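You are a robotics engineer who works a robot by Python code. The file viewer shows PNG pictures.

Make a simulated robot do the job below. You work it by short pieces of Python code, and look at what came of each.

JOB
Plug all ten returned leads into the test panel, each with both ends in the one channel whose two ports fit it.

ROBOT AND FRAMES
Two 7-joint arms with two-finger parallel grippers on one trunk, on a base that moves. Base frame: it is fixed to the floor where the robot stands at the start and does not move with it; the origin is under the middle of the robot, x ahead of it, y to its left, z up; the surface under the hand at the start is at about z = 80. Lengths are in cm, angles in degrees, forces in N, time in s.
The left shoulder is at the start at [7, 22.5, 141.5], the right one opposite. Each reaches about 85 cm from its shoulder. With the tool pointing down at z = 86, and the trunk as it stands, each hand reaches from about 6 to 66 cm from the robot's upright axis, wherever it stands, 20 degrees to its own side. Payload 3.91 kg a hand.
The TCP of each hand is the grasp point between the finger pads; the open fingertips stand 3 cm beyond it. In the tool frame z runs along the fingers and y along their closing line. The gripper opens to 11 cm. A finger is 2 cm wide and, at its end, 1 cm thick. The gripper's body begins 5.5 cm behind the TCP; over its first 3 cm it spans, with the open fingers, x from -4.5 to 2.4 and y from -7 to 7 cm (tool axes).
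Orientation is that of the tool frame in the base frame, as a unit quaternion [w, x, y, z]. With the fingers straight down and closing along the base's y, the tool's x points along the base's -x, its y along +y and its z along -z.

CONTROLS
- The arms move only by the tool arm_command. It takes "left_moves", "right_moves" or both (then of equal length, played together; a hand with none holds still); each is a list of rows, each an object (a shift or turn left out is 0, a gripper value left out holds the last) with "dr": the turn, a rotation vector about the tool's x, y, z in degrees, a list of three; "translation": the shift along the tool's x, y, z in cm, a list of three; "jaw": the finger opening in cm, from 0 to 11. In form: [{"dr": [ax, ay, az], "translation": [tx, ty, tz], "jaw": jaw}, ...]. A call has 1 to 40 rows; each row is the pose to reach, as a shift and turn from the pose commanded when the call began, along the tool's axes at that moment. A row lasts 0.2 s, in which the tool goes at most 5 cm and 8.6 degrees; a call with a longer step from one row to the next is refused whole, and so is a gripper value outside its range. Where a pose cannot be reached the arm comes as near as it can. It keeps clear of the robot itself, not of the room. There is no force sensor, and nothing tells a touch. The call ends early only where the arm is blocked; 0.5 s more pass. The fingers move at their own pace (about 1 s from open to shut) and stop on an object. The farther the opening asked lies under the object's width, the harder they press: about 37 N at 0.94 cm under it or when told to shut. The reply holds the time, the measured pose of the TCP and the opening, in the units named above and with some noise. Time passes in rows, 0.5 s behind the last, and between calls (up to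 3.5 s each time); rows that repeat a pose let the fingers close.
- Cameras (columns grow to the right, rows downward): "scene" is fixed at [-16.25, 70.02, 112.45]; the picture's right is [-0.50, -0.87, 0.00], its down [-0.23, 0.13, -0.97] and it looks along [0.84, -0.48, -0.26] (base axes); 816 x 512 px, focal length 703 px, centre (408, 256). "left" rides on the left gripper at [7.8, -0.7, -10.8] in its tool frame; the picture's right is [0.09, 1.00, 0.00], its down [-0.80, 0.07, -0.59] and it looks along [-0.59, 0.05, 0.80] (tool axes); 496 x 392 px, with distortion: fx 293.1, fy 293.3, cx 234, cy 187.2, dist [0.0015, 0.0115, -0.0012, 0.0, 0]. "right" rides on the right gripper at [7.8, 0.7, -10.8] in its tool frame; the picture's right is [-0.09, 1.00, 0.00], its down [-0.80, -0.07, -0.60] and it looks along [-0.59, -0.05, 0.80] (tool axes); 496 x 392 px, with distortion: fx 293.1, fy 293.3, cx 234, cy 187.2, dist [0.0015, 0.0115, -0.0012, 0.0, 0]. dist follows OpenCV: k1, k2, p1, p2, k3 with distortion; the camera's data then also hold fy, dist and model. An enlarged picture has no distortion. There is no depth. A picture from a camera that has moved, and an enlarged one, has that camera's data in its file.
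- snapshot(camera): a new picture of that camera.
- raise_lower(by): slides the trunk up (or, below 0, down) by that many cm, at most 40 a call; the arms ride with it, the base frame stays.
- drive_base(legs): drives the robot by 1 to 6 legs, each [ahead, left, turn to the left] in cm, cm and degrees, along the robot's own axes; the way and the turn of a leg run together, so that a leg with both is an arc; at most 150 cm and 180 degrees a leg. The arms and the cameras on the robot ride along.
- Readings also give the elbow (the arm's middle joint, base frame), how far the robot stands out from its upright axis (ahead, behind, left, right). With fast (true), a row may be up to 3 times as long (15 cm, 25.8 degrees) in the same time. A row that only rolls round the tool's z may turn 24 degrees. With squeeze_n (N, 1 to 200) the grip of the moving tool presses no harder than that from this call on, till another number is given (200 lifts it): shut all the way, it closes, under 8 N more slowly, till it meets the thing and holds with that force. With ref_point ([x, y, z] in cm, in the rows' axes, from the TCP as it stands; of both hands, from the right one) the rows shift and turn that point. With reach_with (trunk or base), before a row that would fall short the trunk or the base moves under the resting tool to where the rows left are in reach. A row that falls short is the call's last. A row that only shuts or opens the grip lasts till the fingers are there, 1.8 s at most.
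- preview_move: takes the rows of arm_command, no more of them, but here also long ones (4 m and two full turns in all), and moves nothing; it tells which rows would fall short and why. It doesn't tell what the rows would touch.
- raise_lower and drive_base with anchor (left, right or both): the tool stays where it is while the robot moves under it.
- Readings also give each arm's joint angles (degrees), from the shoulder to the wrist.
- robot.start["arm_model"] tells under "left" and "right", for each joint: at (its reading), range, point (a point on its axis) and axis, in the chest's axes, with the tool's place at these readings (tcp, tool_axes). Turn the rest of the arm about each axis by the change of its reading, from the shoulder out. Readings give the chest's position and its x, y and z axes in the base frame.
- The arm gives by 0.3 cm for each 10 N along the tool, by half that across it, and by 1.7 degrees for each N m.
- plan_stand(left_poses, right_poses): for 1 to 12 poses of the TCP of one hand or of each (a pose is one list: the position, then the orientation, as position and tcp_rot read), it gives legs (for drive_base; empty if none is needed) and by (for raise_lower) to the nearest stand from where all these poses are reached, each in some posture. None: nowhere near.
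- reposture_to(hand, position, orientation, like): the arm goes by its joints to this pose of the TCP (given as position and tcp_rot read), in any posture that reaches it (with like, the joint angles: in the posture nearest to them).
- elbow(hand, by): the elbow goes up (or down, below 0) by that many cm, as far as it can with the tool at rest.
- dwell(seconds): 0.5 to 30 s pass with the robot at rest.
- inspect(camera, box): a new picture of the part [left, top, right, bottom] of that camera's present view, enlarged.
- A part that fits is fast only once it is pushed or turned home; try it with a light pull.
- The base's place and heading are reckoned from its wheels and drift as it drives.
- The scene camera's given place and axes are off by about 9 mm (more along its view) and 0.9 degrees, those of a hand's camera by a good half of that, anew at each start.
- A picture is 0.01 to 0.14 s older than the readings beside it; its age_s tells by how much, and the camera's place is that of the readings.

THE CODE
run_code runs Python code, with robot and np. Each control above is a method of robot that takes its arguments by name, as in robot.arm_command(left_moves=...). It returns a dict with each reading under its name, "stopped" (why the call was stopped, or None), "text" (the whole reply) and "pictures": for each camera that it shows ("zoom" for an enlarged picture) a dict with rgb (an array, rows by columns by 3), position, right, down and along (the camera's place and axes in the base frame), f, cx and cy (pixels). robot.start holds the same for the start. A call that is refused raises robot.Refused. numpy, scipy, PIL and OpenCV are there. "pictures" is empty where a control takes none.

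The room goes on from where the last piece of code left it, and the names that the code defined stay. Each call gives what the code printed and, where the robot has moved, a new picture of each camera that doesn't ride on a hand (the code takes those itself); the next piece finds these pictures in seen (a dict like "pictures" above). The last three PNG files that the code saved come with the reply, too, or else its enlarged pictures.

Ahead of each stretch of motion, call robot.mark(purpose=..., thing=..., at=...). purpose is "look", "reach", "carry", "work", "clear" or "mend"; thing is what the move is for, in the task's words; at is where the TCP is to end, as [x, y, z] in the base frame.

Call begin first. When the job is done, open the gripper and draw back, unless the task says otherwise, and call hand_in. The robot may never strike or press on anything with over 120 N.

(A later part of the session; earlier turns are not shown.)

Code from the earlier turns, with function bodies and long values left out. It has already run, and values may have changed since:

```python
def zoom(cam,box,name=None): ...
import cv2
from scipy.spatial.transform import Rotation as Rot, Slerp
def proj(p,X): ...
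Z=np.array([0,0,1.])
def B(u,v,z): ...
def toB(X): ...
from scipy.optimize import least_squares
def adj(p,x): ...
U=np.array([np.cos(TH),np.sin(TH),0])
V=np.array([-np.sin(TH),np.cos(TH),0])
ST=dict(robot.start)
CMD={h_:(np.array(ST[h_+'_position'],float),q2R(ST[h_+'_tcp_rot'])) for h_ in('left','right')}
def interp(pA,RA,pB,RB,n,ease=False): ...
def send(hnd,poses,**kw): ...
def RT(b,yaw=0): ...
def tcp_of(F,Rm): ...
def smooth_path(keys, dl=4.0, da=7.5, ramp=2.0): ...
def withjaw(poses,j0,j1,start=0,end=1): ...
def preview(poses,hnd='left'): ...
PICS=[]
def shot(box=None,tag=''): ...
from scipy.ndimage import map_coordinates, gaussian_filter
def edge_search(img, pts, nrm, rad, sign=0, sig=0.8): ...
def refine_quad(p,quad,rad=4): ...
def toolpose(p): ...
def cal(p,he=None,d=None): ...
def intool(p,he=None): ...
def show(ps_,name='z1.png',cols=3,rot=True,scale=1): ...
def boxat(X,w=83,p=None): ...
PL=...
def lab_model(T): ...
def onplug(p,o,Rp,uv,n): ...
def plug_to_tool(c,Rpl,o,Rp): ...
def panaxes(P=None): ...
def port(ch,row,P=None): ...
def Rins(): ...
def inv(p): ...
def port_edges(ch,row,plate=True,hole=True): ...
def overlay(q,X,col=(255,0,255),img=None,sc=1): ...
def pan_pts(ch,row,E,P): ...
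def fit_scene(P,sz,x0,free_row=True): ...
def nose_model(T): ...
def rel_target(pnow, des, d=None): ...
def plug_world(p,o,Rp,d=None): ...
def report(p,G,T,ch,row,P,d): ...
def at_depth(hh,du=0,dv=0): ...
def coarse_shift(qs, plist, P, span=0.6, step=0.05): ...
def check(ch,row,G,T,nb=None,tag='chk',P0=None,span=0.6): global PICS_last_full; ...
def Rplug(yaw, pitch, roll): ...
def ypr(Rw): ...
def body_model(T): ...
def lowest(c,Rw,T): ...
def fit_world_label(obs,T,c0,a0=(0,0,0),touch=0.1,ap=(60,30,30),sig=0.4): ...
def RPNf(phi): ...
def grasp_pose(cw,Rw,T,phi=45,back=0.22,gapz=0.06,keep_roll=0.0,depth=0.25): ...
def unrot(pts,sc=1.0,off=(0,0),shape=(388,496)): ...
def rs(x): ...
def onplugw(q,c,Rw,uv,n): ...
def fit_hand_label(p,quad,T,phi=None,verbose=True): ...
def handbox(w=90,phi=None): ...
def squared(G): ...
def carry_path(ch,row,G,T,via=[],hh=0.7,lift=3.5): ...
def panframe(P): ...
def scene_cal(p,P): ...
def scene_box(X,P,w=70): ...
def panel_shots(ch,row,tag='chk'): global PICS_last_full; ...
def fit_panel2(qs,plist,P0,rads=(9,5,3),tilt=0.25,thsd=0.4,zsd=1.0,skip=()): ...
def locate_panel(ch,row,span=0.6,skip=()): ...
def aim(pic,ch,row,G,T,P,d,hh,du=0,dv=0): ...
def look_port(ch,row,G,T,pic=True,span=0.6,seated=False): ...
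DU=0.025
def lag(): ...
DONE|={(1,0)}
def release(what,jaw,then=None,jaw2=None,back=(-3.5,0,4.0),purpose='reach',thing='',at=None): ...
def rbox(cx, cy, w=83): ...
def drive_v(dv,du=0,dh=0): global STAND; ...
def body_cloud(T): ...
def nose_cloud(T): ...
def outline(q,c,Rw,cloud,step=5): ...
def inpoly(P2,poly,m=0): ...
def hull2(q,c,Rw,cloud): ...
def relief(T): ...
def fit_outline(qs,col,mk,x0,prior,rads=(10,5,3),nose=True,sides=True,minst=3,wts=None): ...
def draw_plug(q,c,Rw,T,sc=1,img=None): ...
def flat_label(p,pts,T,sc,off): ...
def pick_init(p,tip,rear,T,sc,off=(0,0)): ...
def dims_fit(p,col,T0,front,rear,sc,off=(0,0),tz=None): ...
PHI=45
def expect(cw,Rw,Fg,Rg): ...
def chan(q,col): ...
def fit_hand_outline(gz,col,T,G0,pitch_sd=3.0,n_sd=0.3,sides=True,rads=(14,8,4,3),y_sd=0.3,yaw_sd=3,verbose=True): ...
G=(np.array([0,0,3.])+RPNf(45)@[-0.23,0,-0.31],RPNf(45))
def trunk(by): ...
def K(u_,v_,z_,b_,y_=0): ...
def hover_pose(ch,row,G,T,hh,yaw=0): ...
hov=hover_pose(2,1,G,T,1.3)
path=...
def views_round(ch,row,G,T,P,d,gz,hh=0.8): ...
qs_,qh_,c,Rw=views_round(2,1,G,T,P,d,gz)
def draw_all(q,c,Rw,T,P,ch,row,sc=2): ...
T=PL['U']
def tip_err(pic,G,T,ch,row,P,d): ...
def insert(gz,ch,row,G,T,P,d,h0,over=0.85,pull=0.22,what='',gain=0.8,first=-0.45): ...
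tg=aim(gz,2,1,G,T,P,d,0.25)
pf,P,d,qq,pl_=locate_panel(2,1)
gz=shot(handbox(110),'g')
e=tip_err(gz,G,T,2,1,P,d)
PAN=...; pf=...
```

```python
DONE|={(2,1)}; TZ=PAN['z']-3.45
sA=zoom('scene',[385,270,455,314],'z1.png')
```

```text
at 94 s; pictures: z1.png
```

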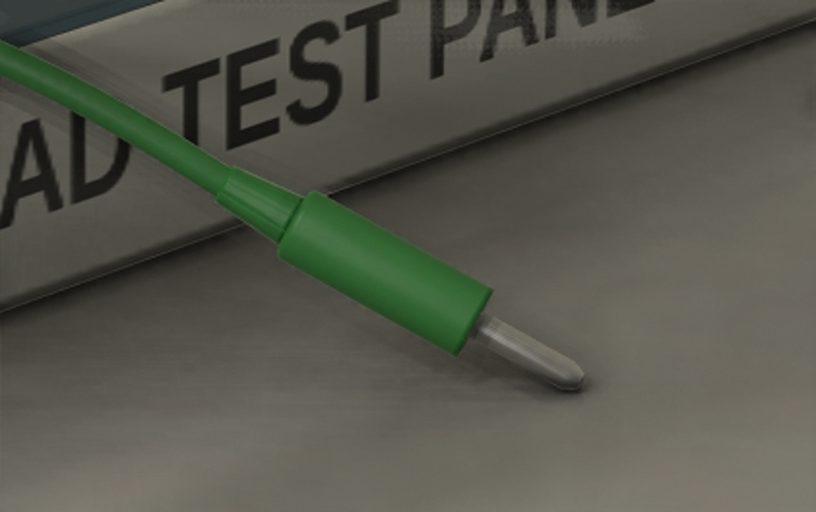

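```python
def lowest(c,Rw,T): return (c+np.r_[body_cloud(T),nose_cloud(T)]@Rw.T)[:,2].min()
def round_from_points(obs,T,c0,a0=(0,15),ap=(40,40),touch=0.05):
    # obs: list of (q, tip_uv, rear_uv)
    def rs(x):
        Rw=Rplug(x[3],x[4],0); X=x[:3]+np.outer([T['L']/2+T['l'],-T['L']/2],Rw[:,0])
        return np.concatenate([((proj(q,X)[0]-np.array([a_,b_]))/2).ravel() for q,a_,b_ in obs]+[[(lowest(x[:3],Rw,T)-TZ)/touch],(x[3:]-a0)/np.array(ap)])
    s=least_squares(rs,np.r_[c0,a0]); x=s.x; print('  init',toB(x[:3]),x[3:],np.abs(s.fun).max().round(1)); return x[:3],Rplug(x[3],x[4],0)
def fit_world_outline(qs,col,T,c0,R0_,touch=0.05,rads=(8,5,3),ap=(20,20,20),shift=0.15):
    a0=ypr(R0_); qs=list(qs)
    def mk(x): return x[:3],Rplug(x[3],x[4],0 if T.get('round') else x[5]),dict(T,W=T['W']+x[6],w=T['w']+x[7])
    def prior(x): c,Rw,_=mk(x); return np.r_[(lowest(c,Rw,T)-TZ)/touch,(x[3:6]-a0)/np.array(ap),x[6:8]/0.03]
    x,sd,n,m=fit_outline(qs,col,mk,np.r_[c0,a0,0,0],prior,rads=rads); c,Rw,_=mk(x)
    print('  plug',toB(c),'yaw,pitch,roll',x[3:6],'sd',sd[:6],'low',round(lowest(c,Rw,T)-TZ,2),n,round(m,2)); return c,Rw
q=scene_cal(sA,PAN)
cw,Rw=round_from_points([(q,(585,381),(295,224))],T,B(63,3,81),(35,20))
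cw,Rw=fit_world_outline([q],'green',T,cw,Rw)
Fg,Rg=grasp_pose(cw,Rw,T,45,back=0.3); print(toB(Fg),toB(Fg-22*Rg[:,2]))
p0,Ra=CMD['left']; bias=toolpose(shot(None,'b'))[0]-p0
Fh=Fg-2*Rg[:,2]+3*Z
for up in(0,7):
    keys=[CMD['left'],(p0+B(-3.5,0,5),Ra),(tcp_of(Fh+up*Z,Rg)-bias,Rg)]
    if up==0: keys+=[(tcp_of(Fg,Rg),Rg)]
    print(preview(smooth_path(keys)))
```

```text
init [65.32  1.49 81.22] [33.72 27.47] 0.2
  plug [65.43  1.41 81.19] yaw,pitch,roll [29.17 26.83  0.  ] sd [ 0.11  0.06  0.04  0.84  0.29 20.  ] low -0.01 [(0, 'b', 100), (0, 'n', 45)] 0.12
[65.28  1.32 81.11] [ 71.27   4.67 102.01]
every row is in reach
every row is in reach
at 97 s; pictures: scene
```

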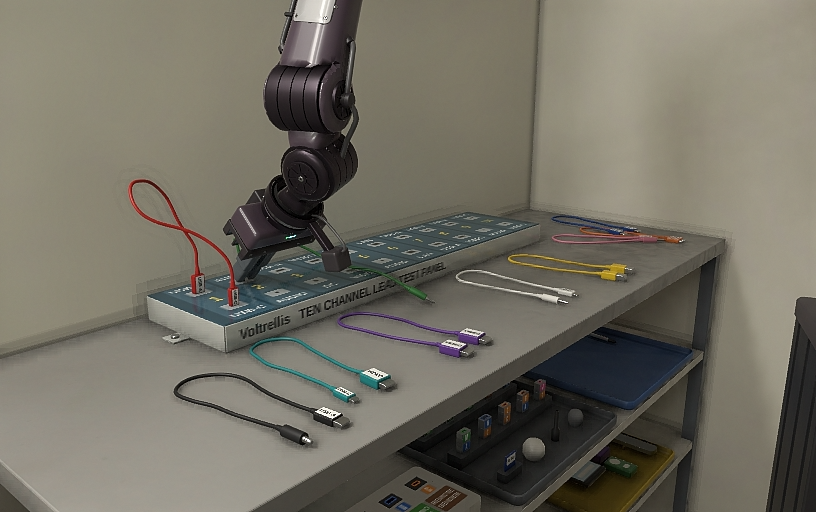

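```python
def release(what,jaw,then=None,jaw2=None,back=(-3.5,0,5.0),thing='',at=None,purpose='reach'):
    p0,Ra=CMD['left']; p0=p0-0.15*Z
    keys=[(p0,Ra),(p0+B(*back),Ra)]+(then or [])
    path=withjaw(smooth_path(keys),jaw,jaw2 or jaw,0.3,1)
    tx=preview(path)
    if 'every row' not in tx: print(tx); return None
    robot.mark(purpose='clear',thing=what,at=list(p0+B(*back)))
    send('left',[(p0,Ra,jaw)])
    if then: robot.mark(purpose=purpose,thing=thing,at=list(at if at is not None else keys[-1][0]))
    return send('left',path)
Rm=Slerp([0,1],Rot.from_matrix([Ra,Rg]))(0.6).as_matrix()
r=release('green lead, first AUDIO plug',2.2,[(tcp_of(B(69,7,92),Rm),Rm),(tcp_of(Fh,Rg)-bias,Rg)],2.4,thing='green lead, second AUDIO plug',at=tcp_of(Fg,Rg))
pf=shot(None,'h'); PICS_last_full=pf
hz=shot(boxat(cw+0.3*Rw[:,0],95),'h'); sA=zoom('scene',scene_box(cw,PAN,70))
show([draw_plug(cal(hz),cw,Rw,T)[::-1,::-1],draw_plug(scene_cal(sA,PAN),cw,Rw,T)[62:450,160:656],pf['rgb'][::-1,::-1]],rot=False)
```

```text
t 101.7 stopped None | err [-0.23 -0.71 -0.05] [-0.19  0.22  0.23] gap 2.23 q [8.3, 75.5, -117.8, 73.4, 33.1, -41.9, 159.6]
t 106.7 stopped None | err [-0.03 -0.82 -0.04] [-0.32  0.44  0.3 ] gap 2.32 q [136.9, 139.1, -147.1, 79.2, -75.0, -14.7, 141.6]
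at 107 s; pictures: scene, z1.png
```

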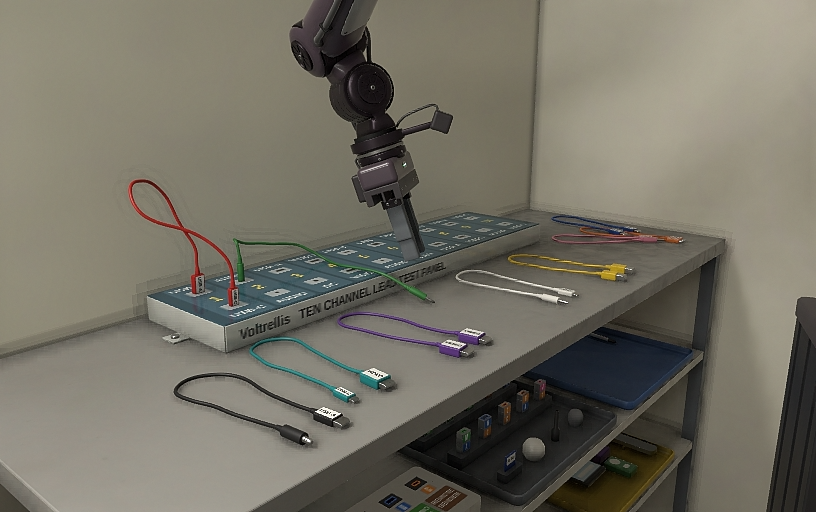

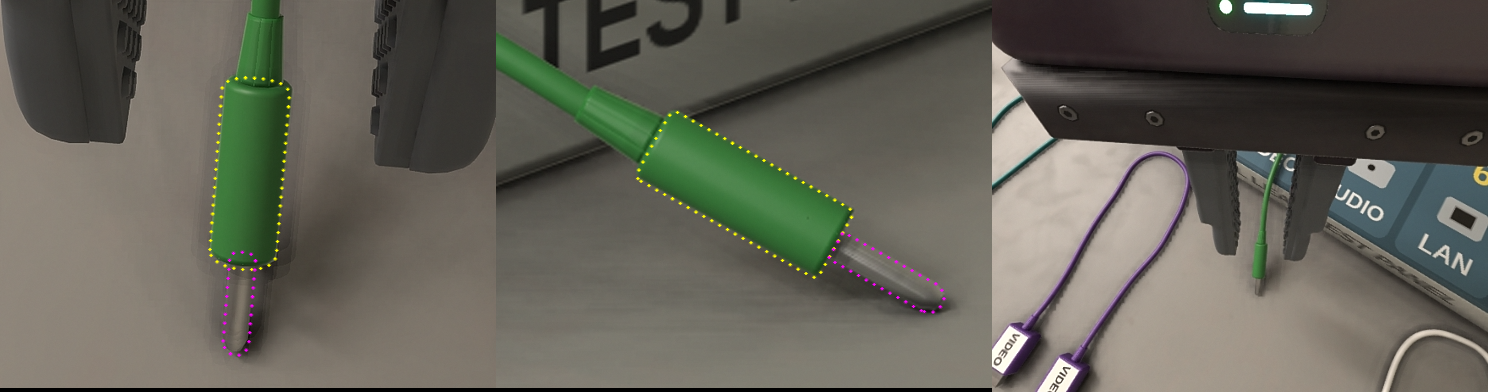

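```python
print(toB(ST['left_elbow']))
cw,Rw=fit_world_outline([cal(hz)],'green',T,cw,Rw,touch=0.12,ap=(5,0.5,5))
def grab(hz,cw,Rw,T,phi,jaw0,jaw1,back=0.3,gapz=0.05,depth=0.25,keep_roll=0.0,close=True,via=None):
    global PHI
    PHI=phi; Fg,Rg=grasp_pose(cw,Rw,T,phi,back=back,gapz=gapz,depth=depth,keep_roll=keep_roll)
    tg=rel_target(hz,(tcp_of(Fg,Rg),Rg))
    keys=[CMD['left']]+([(tg[0]+via*Z,tg[1])] if via else [])+[tg]
    path=withjaw(smooth_path(keys,dl=2.6),jaw0,jaw1,0,0.6)
    tx=preview(path)
    if 'every row' not in tx: print(tx); return None
    send('left',path+([(tg[0],tg[1],0)] if close else []))
    G0=expect(cw,Rw,Fg,Rg); print('  expected (p,w,n)',G0[1].T@(G0[0]-[0,0,3]),'F',toB(Fg),'wrist',toB(Fg-22*Rg[:,2]))
    return squared((G0[0]*[1,0,1],G0[1]))
G=grab(hz,cw,Rw,T,45,2.4,2.0)
gz=shot(handbox(100),'g'); sA=zoom('scene',scene_box(cw,PAN,70))
c,Rw2=plug_world(gz,*G)
show([draw_plug(intool(gz),*G,T)[::-1,::-1],draw_plug(scene_cal(sA,PAN),c,Rw2,T)[62:450,160:656]],rot=False,scale=1.3)
print(toB(ST['left_elbow']))
hov=hover_pose(2,0,G,T,0.8)
p0,Ra=CMD['left']; sl=Slerp([0,1],Rot.from_matrix([Ra,hov[1]]))
path=smooth_path([CMD['left'],(p0+4*Z,sl(0.08).as_matrix()),(tcp_of(B(71,11,89),sl(0.65).as_matrix()),sl(0.65).as_matrix()),(hov[0]+2*Z,hov[1]),hov]); print(len(path),preview(path))
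```

```text
[ 52.14  19.82 126.49]
  plug [65.47  1.42 81.23] yaw,pitch,roll [28.26 27.14 -0.  ] sd [0.   0.01 0.09 0.09 0.43 5.  ] low 0.03 [(0, 'b', 86), (0, 'n', 26)] 0.16
left hand would fall short: row 5 (row 5: joint 2, 3 at its end (1 is at the shoulder); short by 0.4 cm and 0.0 degrees; another posture of the arm reaches the last pose; with reach_with the robot looks for a place from which the rows are in reach)
Traceback (most recent call last):
  File "code66", line 17, in <module>
    c,Rw2=plug_world(gz,*G)
          ~~~~~~~~~~^^^^^^^
TypeError: Value after * must be an iterable, not NoneType
at 110 s; pictures: scene, 281_zoom.png, 282_zoom.png
```

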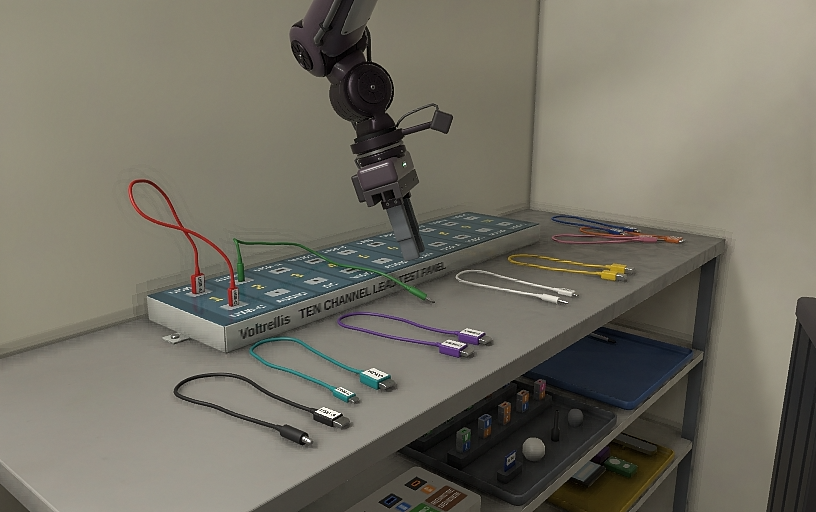

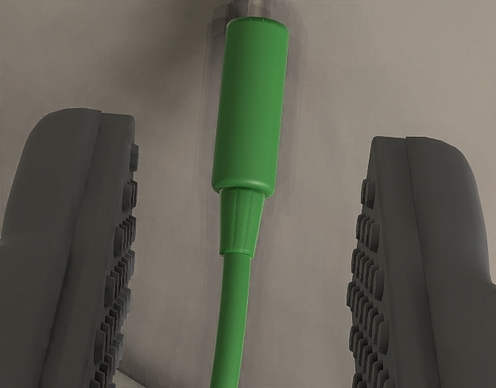

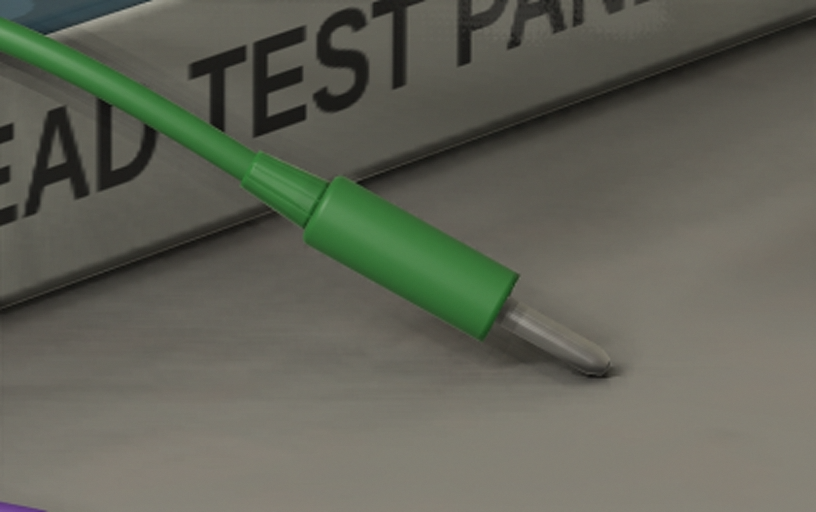

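```python
Fg,Rg=grasp_pose(cw,Rw,T,45,back=0.3); tg=rel_target(hz,(tcp_of(Fg,Rg),Rg)); print(toB(tg[0]-CMD['left'][0]))
trunk(-5.0)
pf=shot(None,'h'); PICS_last_full=pf
hz=shot(boxat(cw+0.3*Rw[:,0],100),'h'); sA=zoom('scene',scene_box(cw,PAN,70))
cw,Rw=fit_world_outline([cal(hz)],'green',T,cw,Rw,touch=0.15,ap=(5,0.5,5),rads=(16,8,4,3))
Fg,Rg=grasp_pose(cw,Rw,T,45,back=0.3); tg=rel_target(hz,(tcp_of(Fg,Rg),Rg)); print(toB(tg[0]-CMD['left'][0]),preview([tg]))
show([draw_plug(cal(hz),cw,Rw,T)[::-1,::-1],draw_plug(scene_cal(sA,PAN),cw,Rw,T)[62:450,160:656]],rot=False)
```

```text
[-0.51 -0.25 -5.22]
trunk [15.52, 2.28, 138.69] None [137.1, 139.7, -146.6, 79.2, -75.4, -15.4, 141.3]
  plug [65.57  1.43 81.3 ] yaw,pitch,roll [28.56 27.87 -0.  ] sd [0.   0.01 0.06 0.05 0.44 5.  ] low 0.07 [(0, 'b', 106), (0, 'n', 44)] 0.17
[-0.5  -0.31 -0.21] every row is in reach
at 118 s; pictures: scene, z1.png
```

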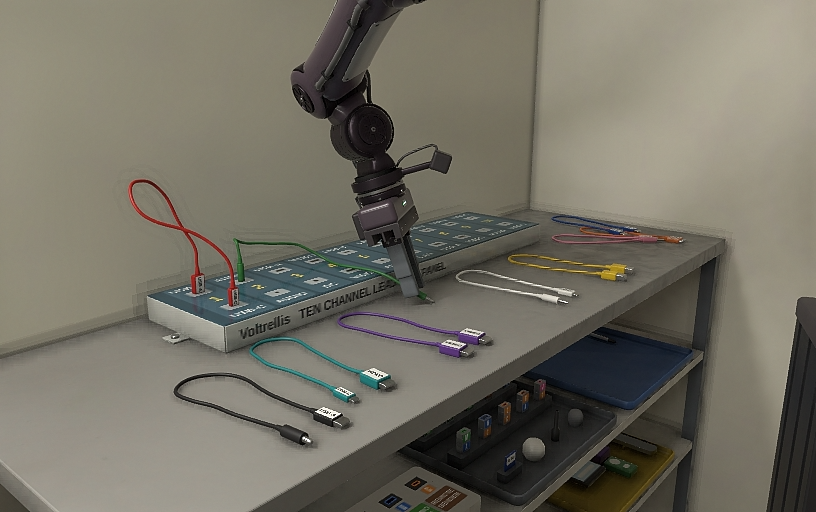

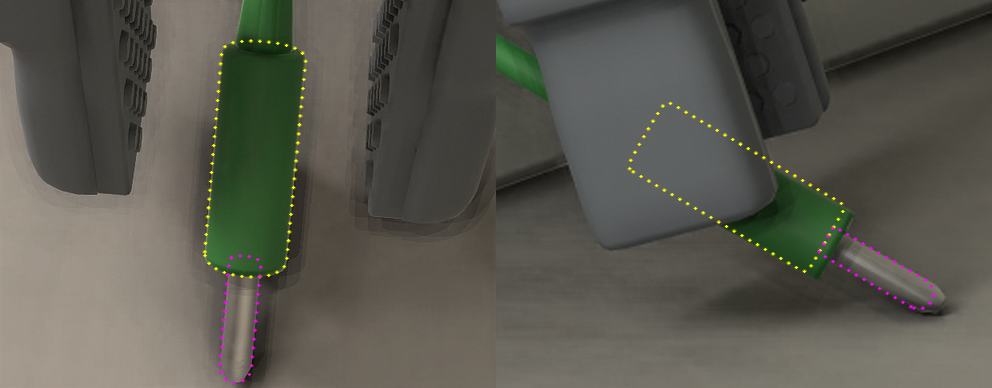

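```python
r=send('left',[(tg[0],tg[1],2.0),(tg[0],tg[1],0)])
G0=expect(cw,Rw,Fg,Rg); G=squared((G0[0]*[1,0,1],G0[1])); print(G[1].T@(G[0]-[0,0,3]))
gz=shot(handbox(100),'g'); sA=zoom('scene',scene_box(cw,PAN,70))
c,Rw2=plug_world(gz,*G)
show([draw_plug(intool(gz),*G,T)[::-1,::-1],draw_plug(scene_cal(sA,PAN),c,Rw2,T)[62:450,160:656]],rot=False,scale=1.3)
def carry_keys(hov,vias,lift=4):
    p0,Ra=CMD['left']; sl=Slerp([0,1],Rot.from_matrix([Ra,hov[1]]))
    return [CMD['left'],(p0+lift*Z,sl(0.06).as_matrix())]+[(tcp_of(B(*v_[:3]),sl(v_[3]).as_matrix()),sl(v_[3]).as_matrix()) for v_ in vias]+[(hov[0]+2*Z,hov[1]),hov]
hov=hover_pose(2,0,G,T,0.8)
path=smooth_path(carry_keys(hov,[(71,11,89,0.65)])); print(len(path),preview(path))
```

```text
t 121.9 stopped None | err [-0.13 -0.75 -0.05] [-0.32  0.22  0.11] gap 0.76 q [136.5, 140.4, -147.3, 81.3, -73.9, -17.2, 141.4]
[-0.19  0.   -0.01]
12 left hand would fall short: row 9, 10, 11, 12 (row 9: joint 2, 3 at its end (1 is at the shoulder); short by 1.7 cm and 5.0 degrees; another posture of the arm reaches the last pose; with reach_with the robot looks for a place from which the rows are in reach)
at 122 s; pictures: scene, z1.png
```

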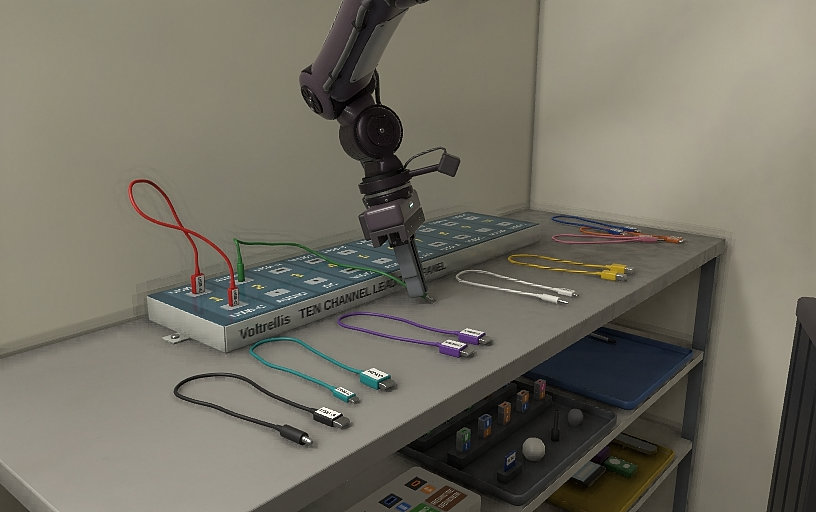

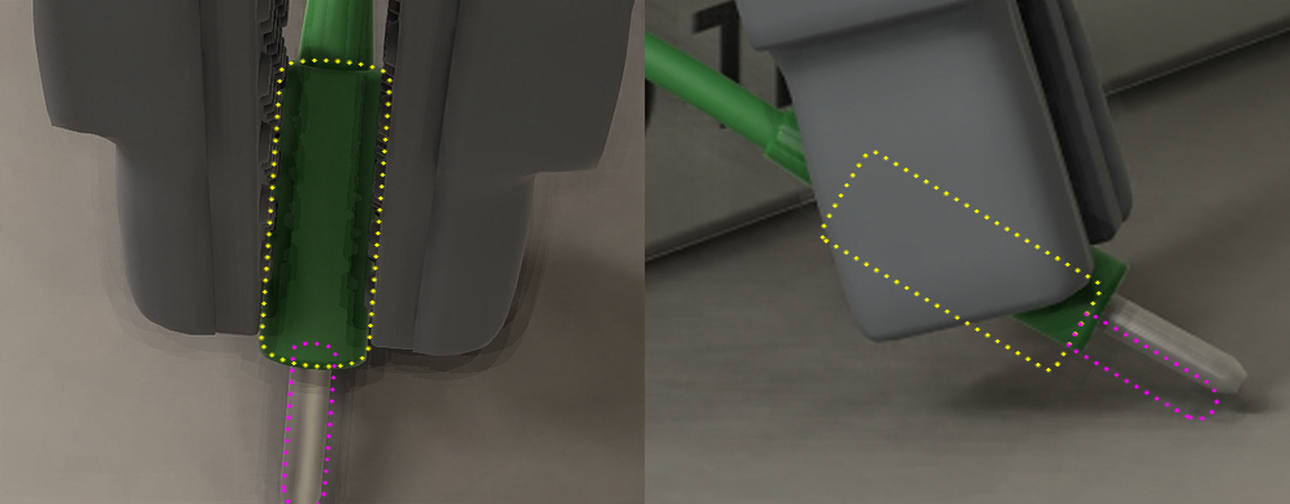

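```python
p0,Ra=CMD['left']; y0=28.5
opts={'yaw first':[CMD['left'],K(66,2,86,-18,10),K(68,6,89,-5,0),K(73,15,89,35,0),(hov[0]+2*Z,hov[1]),hov],
'high':[CMD['left'],K(66,2,88,-18,20),K(70,8,94,10,5),K(75,16,92,40,0),(hov[0]+2*Z,hov[1]),hov],
'pitch first':[CMD['left'],K(66,2,86,-12,25),K(71,3,90,20,10),K(75,9,90,45,0),(hov[0]+2*Z,hov[1]),hov],
'yaw, fwd':[CMD['left'],K(67,2,86,-18,5),K(73,3,91,5,-5),K(76,10,90,40,0),(hov[0]+2*Z,hov[1]),hov]}
for k,v in opts.items():
    path=smooth_path(v); print(k,len(path),preview(path)[:120])
```

```text
yaw first 14 left hand would fall short: row 11, 12, 13, 14 (row 11: joint 2, 3 at its end (1 is at the shoulder); short by 0.9 cm an
high 14 left hand would fall short: row 12, 13, 14 (row 12: joint 2, 3 at its end (1 is at the shoulder); short by 2.8 cm and 5.
pitch first 15 every row is in reach
yaw, fwd 16 left hand would fall short: row 12, 13, 14, 15, 16 (row 12: joint 2, 3 at its end (1 is at the shoulder); short by 0.5 c
at 122 s; pictures: scene
```

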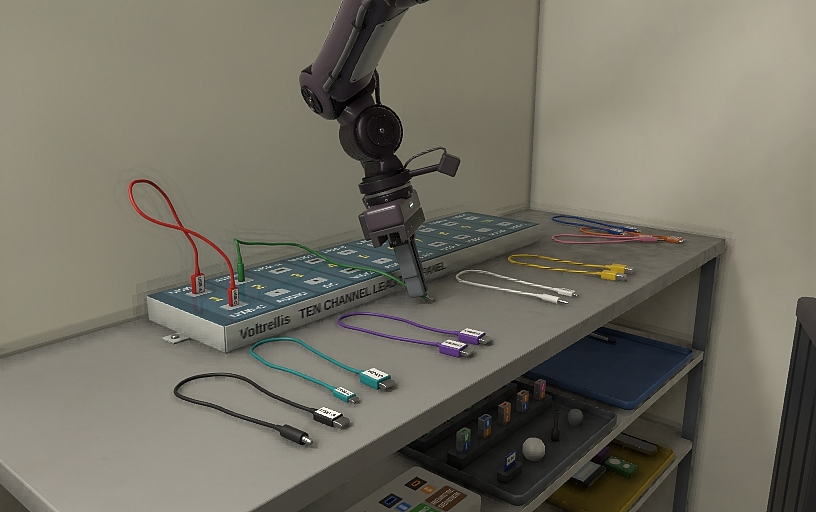

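```python
path=smooth_path(opts['pitch first']); print(preview(path+[(hov[0]-1.5*Z,hov[1]),(hov[0]-3.2*Z,hov[1])]))
robot.mark(purpose='carry',thing='green lead, second AUDIO plug to channel 2',at=list(hov[0]-2.2*Z))
r=send('left',path)
pf,P,d,qq,pl_=locate_panel(2,0,span=0.8); PAN=dict(P)
gz=shot(handbox(110),'g')
qs_,qh_,c,Rw=views_round(2,0,G,T,P,d,gz); report(gz,G,T,2,0,P,d)
show([draw_all(qs_,c,Rw,T,P,2,0)[200:900,516:1116],draw_all(qh_,c,Rw,T,P,2,0)[::-1,::-1][76:776,196:796]],rot=False)
```

```text
every row is in reach
t 125.4 stopped None | err [-0.33 -0.83  0.2 ] [-0.09  0.3   0.34] gap 0.76 q [27.1, 85.4, -143.1, 96.8, 52.1, -49.6, 142.6]
  camTCP err [-0.7  -0.6   0.18] [-0.18  0.22  0.26]
  panel {'th': 20.59, 'u0': 74.85, 'v0': 23.38, 'z': 83.34} tilt [ 0.13 -0.03] med 0.99 [(2, 0, 48), (2, 1, 7), (1, 0, 24), (1, 1, 24), (3, 0, 48), (3, 1, 60), (4, 1, 60)]
  tip - port (u,v,z): -0.259 0.051 0.992  turn about u,v,z [ 0.05  0.22 -0.13]
at 126 s; pictures: scene, z1.png
```

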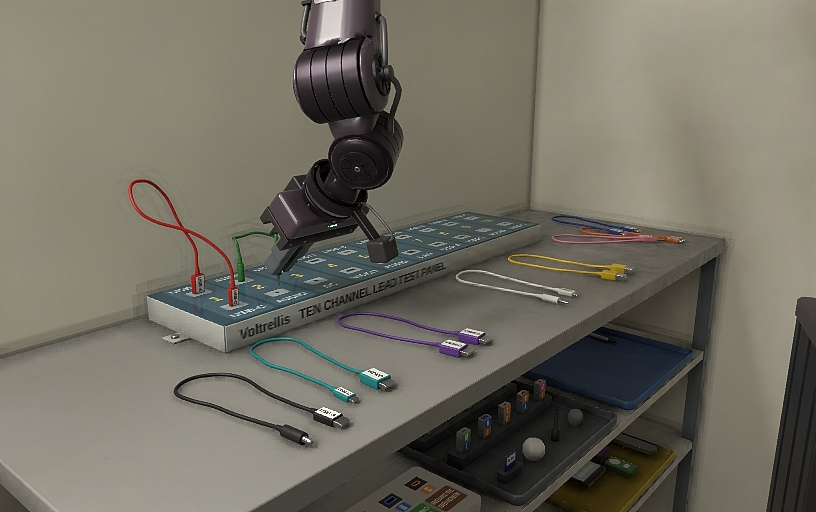

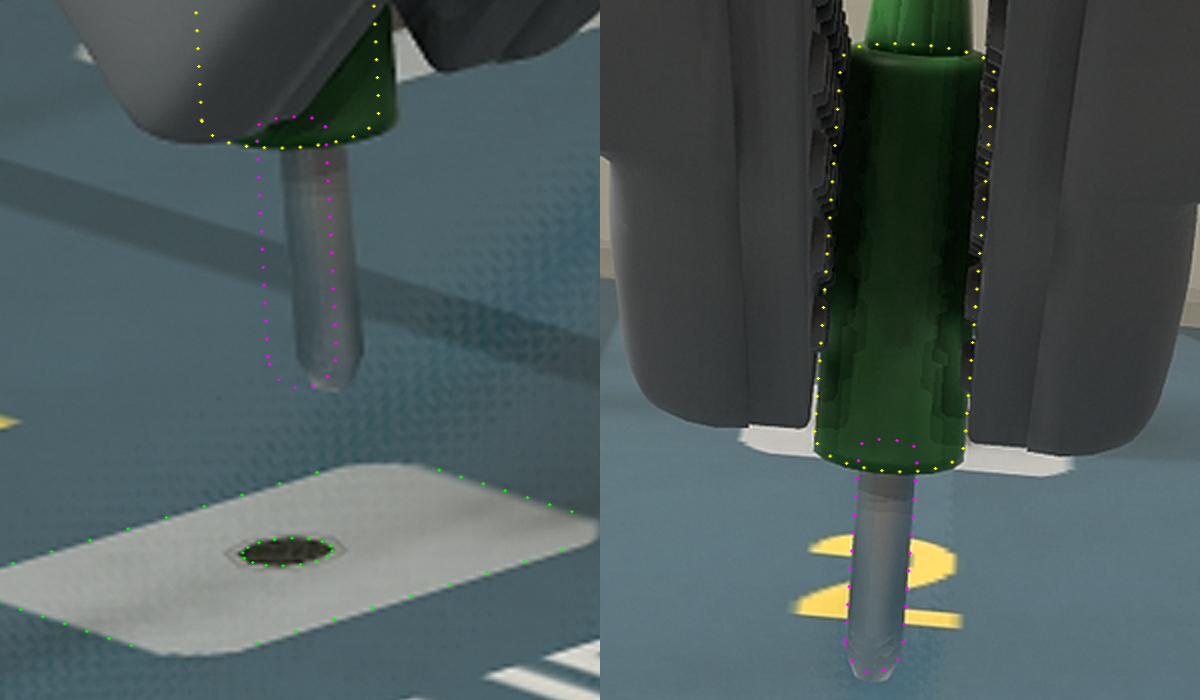

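```python
def fit_nose2(gz,G,T,P,d,col,n_rng=0.5,pitch_sd=2.5,n_sd=0.3,use_scene=True):
    c,Rw=plug_world(gz,*G,d); tip=c+Rw[:,0]*(T['L']/2+T['l'])
    qs_=scene_cal(zoom('scene',scene_box(tip+0.4*Z,P,68)),P); qh_=adj(cal(gz),d)
    cloud=nose_cloud(T); bc=body_cloud(T); piv=np.array([T['L']/2+T['l']/2,0,0])
    view=Rw.T@(c+Rw@piv-qh_['position']); view/=-view[2]
    def mk(x):
        Rn=Rw@Rot.from_rotvec(np.radians([0,x[3],x[4]])).as_matrix()
        return c+Rw@(piv+np.array([x[0],x[1],0])-x[2]*view)-Rn@piv,Rn
    def pts(q,x,step=4):
        c2,R2=mk(x); a_,b_,t,P2,n2=outline(q,c2,R2,cloud,step); Xl=cloud[a_]*(1-t[:,None])+cloud[b_]*t[:,None]
        Hh,Ww=q['rgb'].shape[:2]
        ok=~inpoly(P2,hull2(q,c2,R2,bc),5)&(Xl[:,0]>T['L']/2+0.08)&(P2[:,0]>6)&(P2[:,0]<Ww-7)&(P2[:,1]>6)&(P2[:,1]<Hh-7)
        return Xl[ok],P2[ok],n2[ok]
    def score(q,x,gx,gy):
        Xl,P2,n2=pts(q,x); uv=P2.T[::-1]
        v=np.sqrt(sum((map_coordinates(gx[...,k],uv,order=1)*n2[:,0]+map_coordinates(gy[...,k],uv,order=1)*n2[:,1])**2 for k in range(3))/3)
        return np.minimum(v,4).mean()
    x=np.zeros(5); views=[qh_]+([qs_] if use_scene else [])
    if use_scene:
        g_=cv2.GaussianBlur(qs_['rgb'].astype(np.float32),(0,0),1.2); gx=cv2.Sobel(g_,-1,1,0)/8; gy=cv2.Sobel(g_,-1,0,1)/8
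        ns=np.arange(-n_rng,n_rng+0.01,0.025); sc=[score(qs_,[0,0,n_,0,0],gx,gy) for n_ in ns]; x[2]=ns[int(np.argmax(sc))]
    for rad in(5,3,2.5):
        C=[]
        for q in views:
            Xl,P2,n2=pts(q,x); off,st=edge_search(q['rgb'].astype(float),P2,n2,rad,0); ok=(st>1.5)&(np.abs(off)<rad-0.6)
            C.append((q,Xl[ok],(P2+off[:,None]*n2)[ok],n2[ok]))
        c2,R2=mk(x); a_,b_,t,P2,n2=outline(qh_,c2,R2,bc,4); Xl=bc[a_]*(1-t[:,None])+bc[b_]*t[:,None]
        m=Xl[:,0]>T['L']/2-0.06
        off,st=edge_search(chan(qh_,col),P2[m],n2[m],rad+2,-1); ok=st>2; C.append((qh_,Xl[m][ok],(P2[m]+off[:,None]*n2[m])[ok],n2[m][ok]))
        def rs(x):
            c2,R2=mk(x)
            return np.concatenate([((proj(q,c2+Xl@R2.T)[0]-e_)*n2).sum(1) for q,Xl,e_,n2 in C]+[np.repeat([x[2]/n_sd,x[3]/pitch_sd,x[4]/1.5],4)/2])
        x=least_squares(rs,x,loss='soft_l1').x
    c2,R2=mk(x); pt,Rt_=plug_world(gz,np.zeros(3),np.eye(3),d)
    G2=(Rt_.T@(c2-pt),Rt_.T@R2); print('  nose fit (p,w,n,pitch,yaw)',x,[len(k[1]) for k in C],'centre-F',G2[1].T@(G2[0]-[0,0,3]))
    return G2,qs_,qh_,c2,R2
def show_nose(qs_,qh_,c,Rw,T,P,ch,row):
    a_=draw_all(qs_,c,Rw,T,P,ch,row)[260:860,566:1066]; uv=proj(qh_,c+Rw[:,0]*(T['L']/2+T['l']-0.2))[0][0]*2
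    b_=draw_all(qh_,c,Rw,T,P,ch,row); x0_=int(np.clip(uv[0]-250,0,b_.shape[1]-500)); y0_=int(np.clip(uv[1]-250,0,b_.shape[0]-600))
    show([a_,b_[y0_:y0_+600,x0_:x0_+500][::-1,::-1]],rot=False)
def nosebox(G,T,w=100):
    uv=proj(intool(PICS_last_full),G[0]+G[1][:,0]*(T['L']/2+0.1))[0][0]; h_=w*388/496; return [uv[0]-w/2,uv[1]-h_/2,uv[0]+w/2,uv[1]+h_/2]
gz=shot(nosebox(G,T),'g')
G2,qs_,qh_,c,Rw=fit_nose2(gz,G,T,P,d,'green'); report(gz,G2,T,2,0,P,d); show_nose(qs_,qh_,c,Rw,T,P,2,0)
```

```text
nose fit (p,w,n,pitch,yaw) [ 0.05  0.    0.2  -2.29  0.38] [60, 62, 24] centre-F [-0.22 -0.01  0.13]
  tip - port (u,v,z): -0.491 0.031 1.026  turn about u,v,z [-0.33  2.51 -0.14]
at 127 s; pictures: z1.png
```

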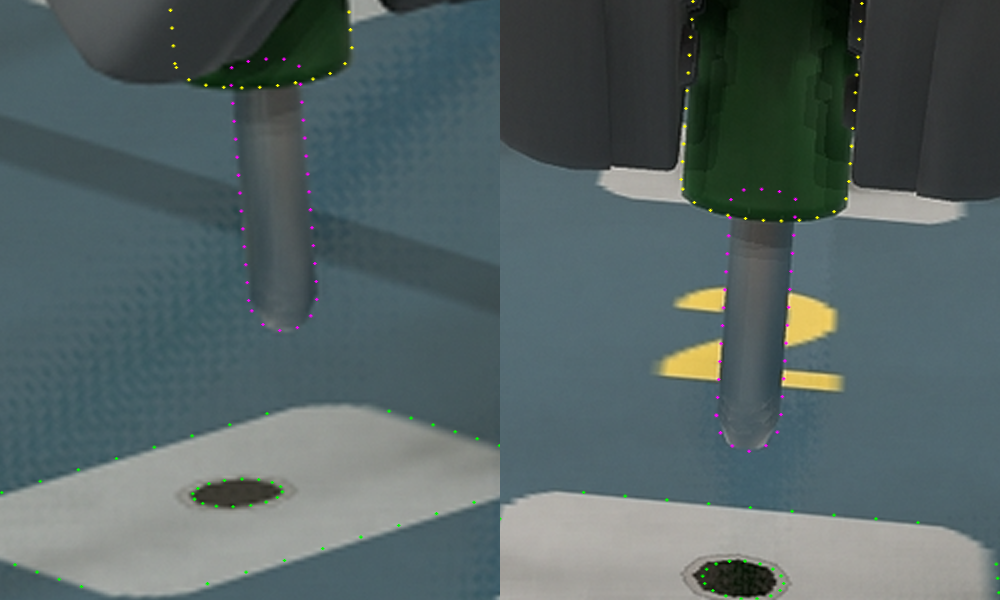

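```python
DU=0.0
def lower_and_insert(ch,row,G,T,P,d,gz,what,tol=0.2,hh=0.25,over=0.85):
    global PAN
    tg=aim(gz,ch,row,G,T,P,d,hh); dl=tg[0]-CMD['left'][0]; print('correction',toB(dl))
    tx=preview([tg,(tg[0]-(T['l']+1.2)*Z,tg[1])])
    if 'every row' not in tx: print(tx); return False,None
    send('left',interp(*CMD['left'],*tg,2 if np.linalg.norm(dl)<2 else 3))
    pf,P,d,qq,pl_=locate_panel(ch,row); e=tip_err(pf,G,T,ch,row,P,d); print('tip err',e)
    if np.abs(e[:2]).max()>tol: print('OFF'); return False,(pf,P,d)
    PAN=dict(P); ok,l0=insert(pf,ch,row,G,T,P,d,e[2],what=what,over=over)
    pf2,P2,d2,qq,pl_=locate_panel(ch,row,skip=[(ch,row)]); print('tip',tip_err(pf2,G,T,ch,row,P2,d2),'of',-T['l'])
    if ok: DONE.add((ch,row))
    return ok,(pf,P,d)
G=G2
ok,last=lower_and_insert(2,0,G,T,P,d,gz,'green lead, second AUDIO plug pressed into channel 2')
pf=shot(None,'x'); sB=zoom('scene',[100,150,520,400]); show([pf['rgb'][::-1,::-1],sB['rgb']],'z2.png',rot=False)
```

```text
correction [ 0.3  -0.06 -0.86]
t 127.7 stopped None | err [-0.18 -0.9   0.03] [-0.21  0.33  0.11] gap 0.76 q [25.6, 81.4, -143.1, 93.8, 53.2, -53.7, 144.3]
  camTCP err [-0.58 -0.49 -0.06] [-0.21  0.36 -0.01]
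  panel {'th': 20.38, 'u0': 74.85, 'v0': 23.85, 'z': 83.25} tilt [ 0.14 -0.11] med 0.71 [(2, 0, 47), (1, 0, 24), (1, 1, 24), (3, 0, 48), (3, 1, 60), (4, 1, 60)]
tip err [ 0.01 -0.08  0.13]
t 128.6 stopped None | err [-0.24 -0.84  0.08] [-0.27  0.4  -0.07] gap 0.76 q [17.2, 81.2, -133.8, 92.4, 52.4, -52.9, 144.0]
  lag change [-0.01 -0.02  0.03]
t 129.8 stopped None | err [-0.25 -0.76  0.79] [ 0.14 -0.93  0.12] gap 0.76 q [8.1, 78.8, -124.1, 88.9, 52.0, -53.8, 144.4]
  lag change [-0.03 -0.05  0.8 ]
t 130.6 stopped None | err [-0.26 -0.78 -0.1 ] [-0.4   0.27 -0.02] gap 0.76 q [8.3, 80.1, -123.9, 90.4, 51.7, -52.5, 143.8]
  lag change [ 0.01  0.03 -0.09]
  camTCP err [-0.53 -0.59 -0.12] [-0.32  0.19 -0.06]
  panel {'th': 20.39, 'u0': 74.92, 'v0': 23.66, 'z': 83.43} tilt [ 0.06 -0.16] med 0.62 [(2, 0, 16), (1, 0, 24), (1, 1, 24), (3, 0, 48), (3, 1, 60), (4, 1, 60)]
tip [ 0.01  0.02 -1.41] of -1.4
at 131 s; pictures: scene, z1.png, z2.png
```

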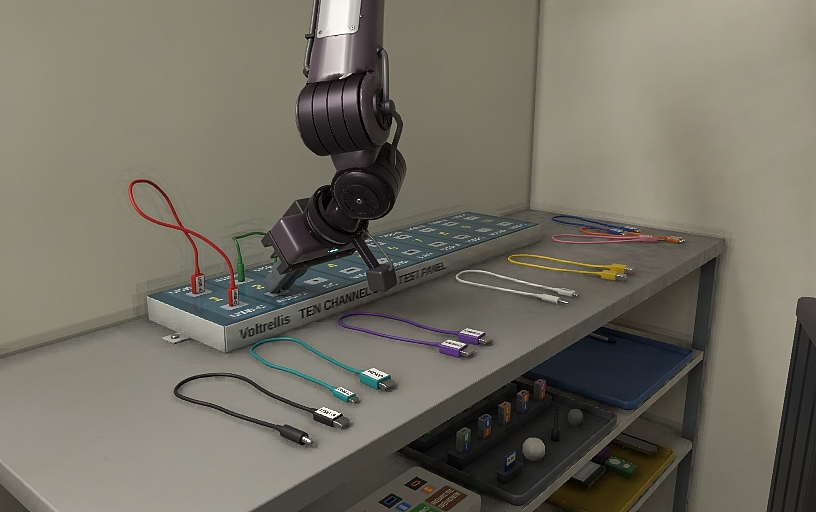

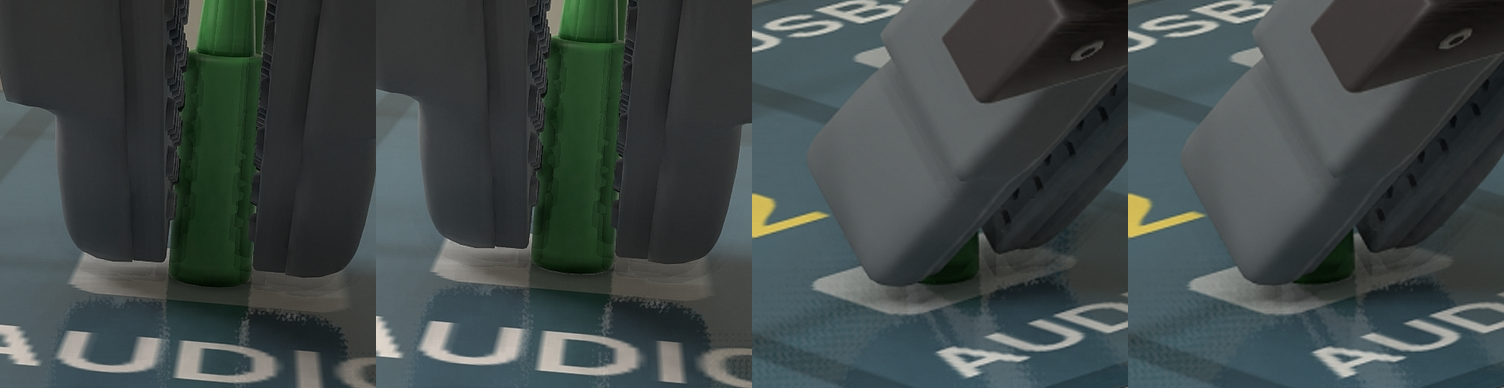

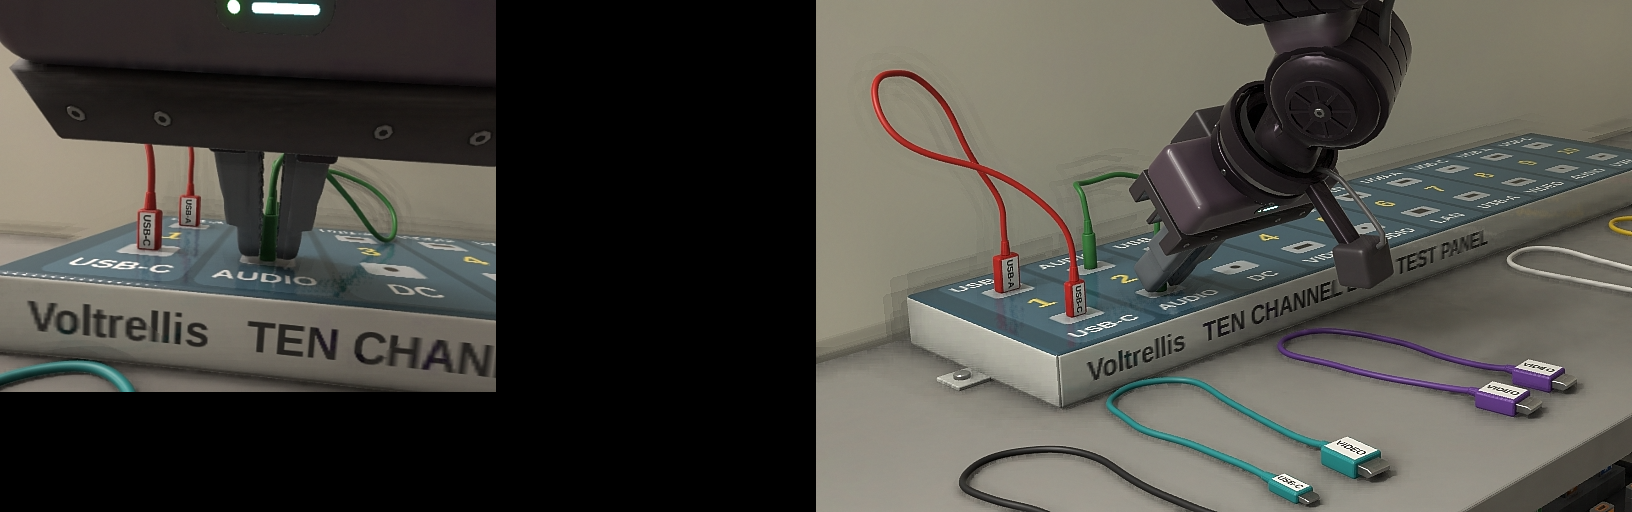

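```python
pg=pf; Pg=dict(PAN)
bias=toolpose(shot(None,'b'))[0]-CMD['left'][0]
Rt=RT(-45,4); Fh=B(51.3,31.3,87)
r=release('green lead, second AUDIO plug',2.2,[K(62,24,92,5),(tcp_of(Fh,Rt)-bias,Rt)],3.0,thing='black lead, USB-A plug',at=tcp_of(B(50.8,31.3,80.6),Rt))
pf=shot(None,'h'); PICS_last_full=pf
sB=zoom('scene',[190,210,370,320]); 
show([pf['rgb'][::-1,::-1],sB['rgb']],rot=False)
show([pg],'z2.png',scale=2)
```

```text
t 131.6 stopped None | err [-0.   -0.57 -0.11] [-0.42  0.37 -0.01] gap 2.16 q [8.4, 80.2, -123.9, 90.3, 51.3, -52.3, 144.1]
t 136.7 stopped None | err [-0.19 -0.63 -0.2 ] [-0.15  0.18  0.16] gap 2.96 q [-12.8, 79.1, -115.9, 66.4, 31.0, 52.6, 169.2]
at 137 s; pictures: scene, z1.png, z2.png
```

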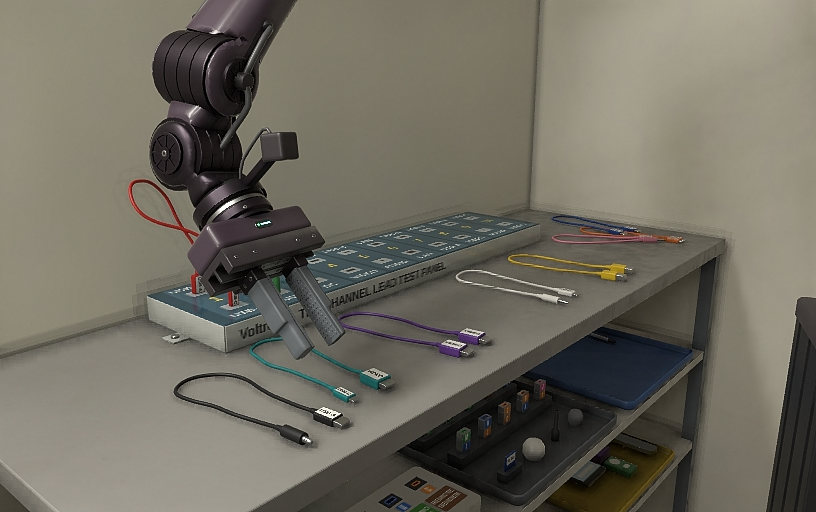

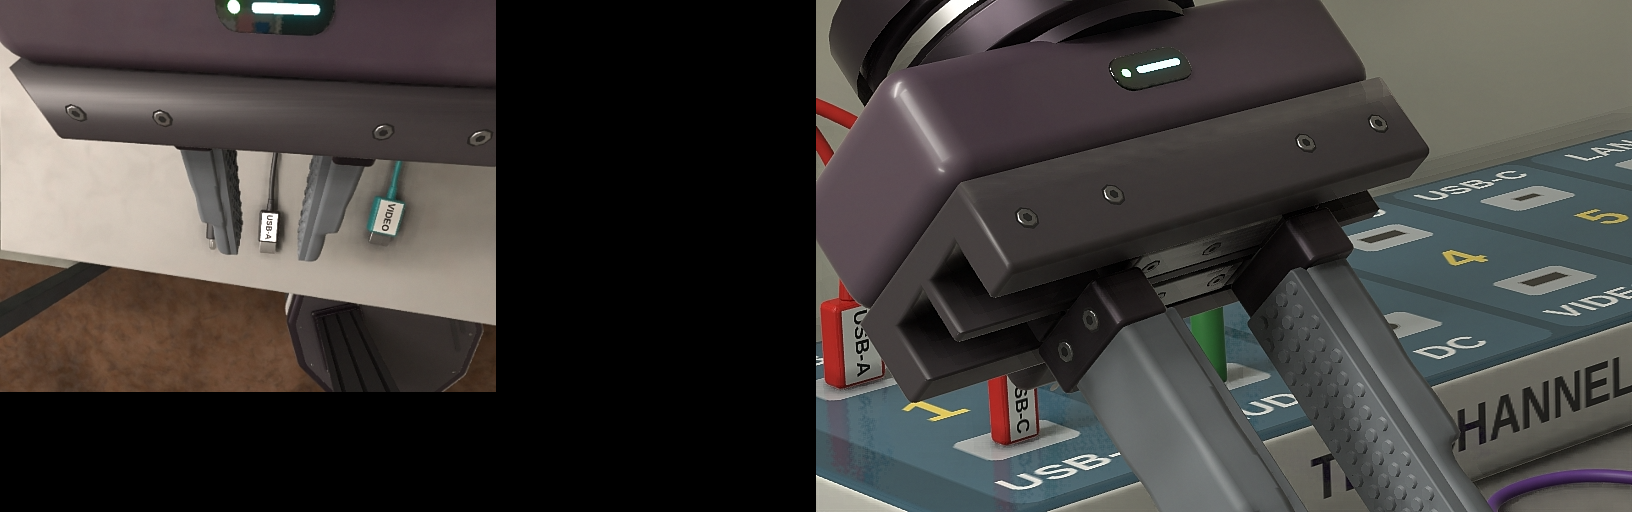

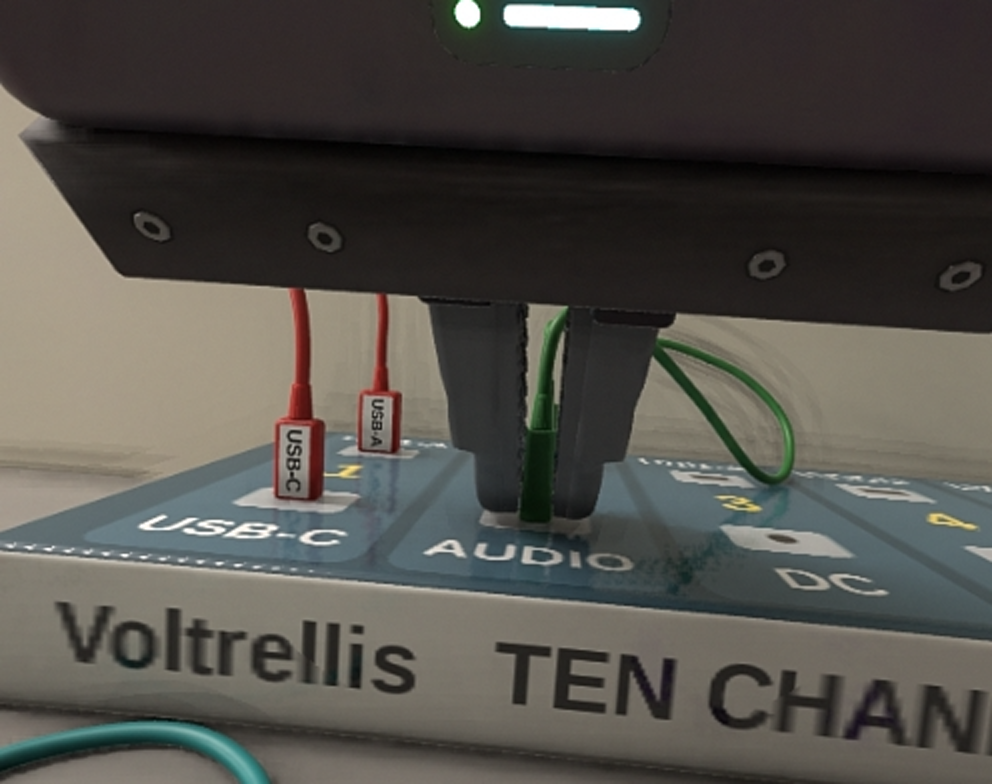

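```python
T=PL['A']
def find_label(T,c_guess,yaw0,w=90,rad=14):
    # flat labelled plug near a guessed place: coarse search on the enlarged picture, then corners
    hz=shot(boxat(c_guess,w),'h'); q=cal(hz); img=cv2.GaussianBlur(hz['rgb'].min(2).astype(np.float32),(0,0),2); best=(-1e9,)
    lm=lab_model(T); t=np.linspace(0.1,0.9,7)[:,None]
    def ring(s_): 
        a_=lm*[1+s_/(T['lL']/2),1+s_/(T['lW']/2),1]; return np.concatenate([a_[i]*(1-t)+a_[(i+1)%4]*t for i in range(4)])
    rin,rout=ring(-0.06),ring(0.08); gs=np.arange(-1.2,1.21,0.06); D=np.array([a_*U+b_*V for a_ in gs for b_ in gs])
    for yaw in yaw0+np.arange(-9,10,3):
        Rw=Rplug(yaw,0,0); sc=0
        for rr,sg in((rin,1),(rout,-1)):
            uv=proj(q,(c_guess+D[:,None]+(rr@Rw.T)[None]).reshape(-1,3))[0]; sc=sc+sg*map_coordinates(img,uv.T[::-1],order=1,mode='nearest').reshape(len(D),-1).mean(1)
        if sc.max()>best[0]: best=(sc.max(),c_guess+D[sc.argmax()],yaw)
    qd=refine_quad(hz,proj(q,best[1]+lm@Rplug(best[2],0,0).T)[0],7); qd=refine_quad(hz,qd,3)
    x=flat_label(hz,unrot(qd),T,1,(0,0)); return hz,x[:3],Rplug(x[3],0,0)
hz,cw,Rw=find_label(T,B(50.9,31.2,80.3),4)
TZ=cw[2]-T['H']/2; print(TZ)
G=grab(hz,cw,Rw,T,45,3.0,2.6,back=0.28,gapz=0.07)
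gz=shot(handbox(),'g')
def label_in_hand(gz,G,T,rad=12):
    qd=refine_quad(gz,proj(intool(gz),G[0]+lab_model(T)@G[1].T)[0],rad); qd=refine_quad(gz,qd,3); return fit_hand_label(gz,qd,T)
G2=label_in_hand(gz,G,T)
sB=zoom('scene',[190,190,390,330])
show([overlay(intool(gz),G2[0]+lab_model(T)@G2[1].T)[::-1,::-1],sB['rgb']],rot=False)
```

```text
label [50.76 31.54 80.34] yaw 4.4 table z 79.936 res 1.1
79.93583742161013
t 138.8 stopped None | err [-0.06 -0.9  -0.11] [-0.45  0.12 -0.03] gap 1.39 q [-23.5, 69.2, -98.2, 54.7, 21.6, 55.2, 165.3]
  expected (p,w,n) [-0.21  0.   -0.38] F [50.54 31.52 80.71] wrist [66.05 32.71 96.27]
  plug centre - F (p,w,n): [-0.192, 0.005, -0.598] roll,pitch,yaw [ 0.15 -3.07  0.65] res 0.27
at 139 s; pictures: scene, z1.png
```

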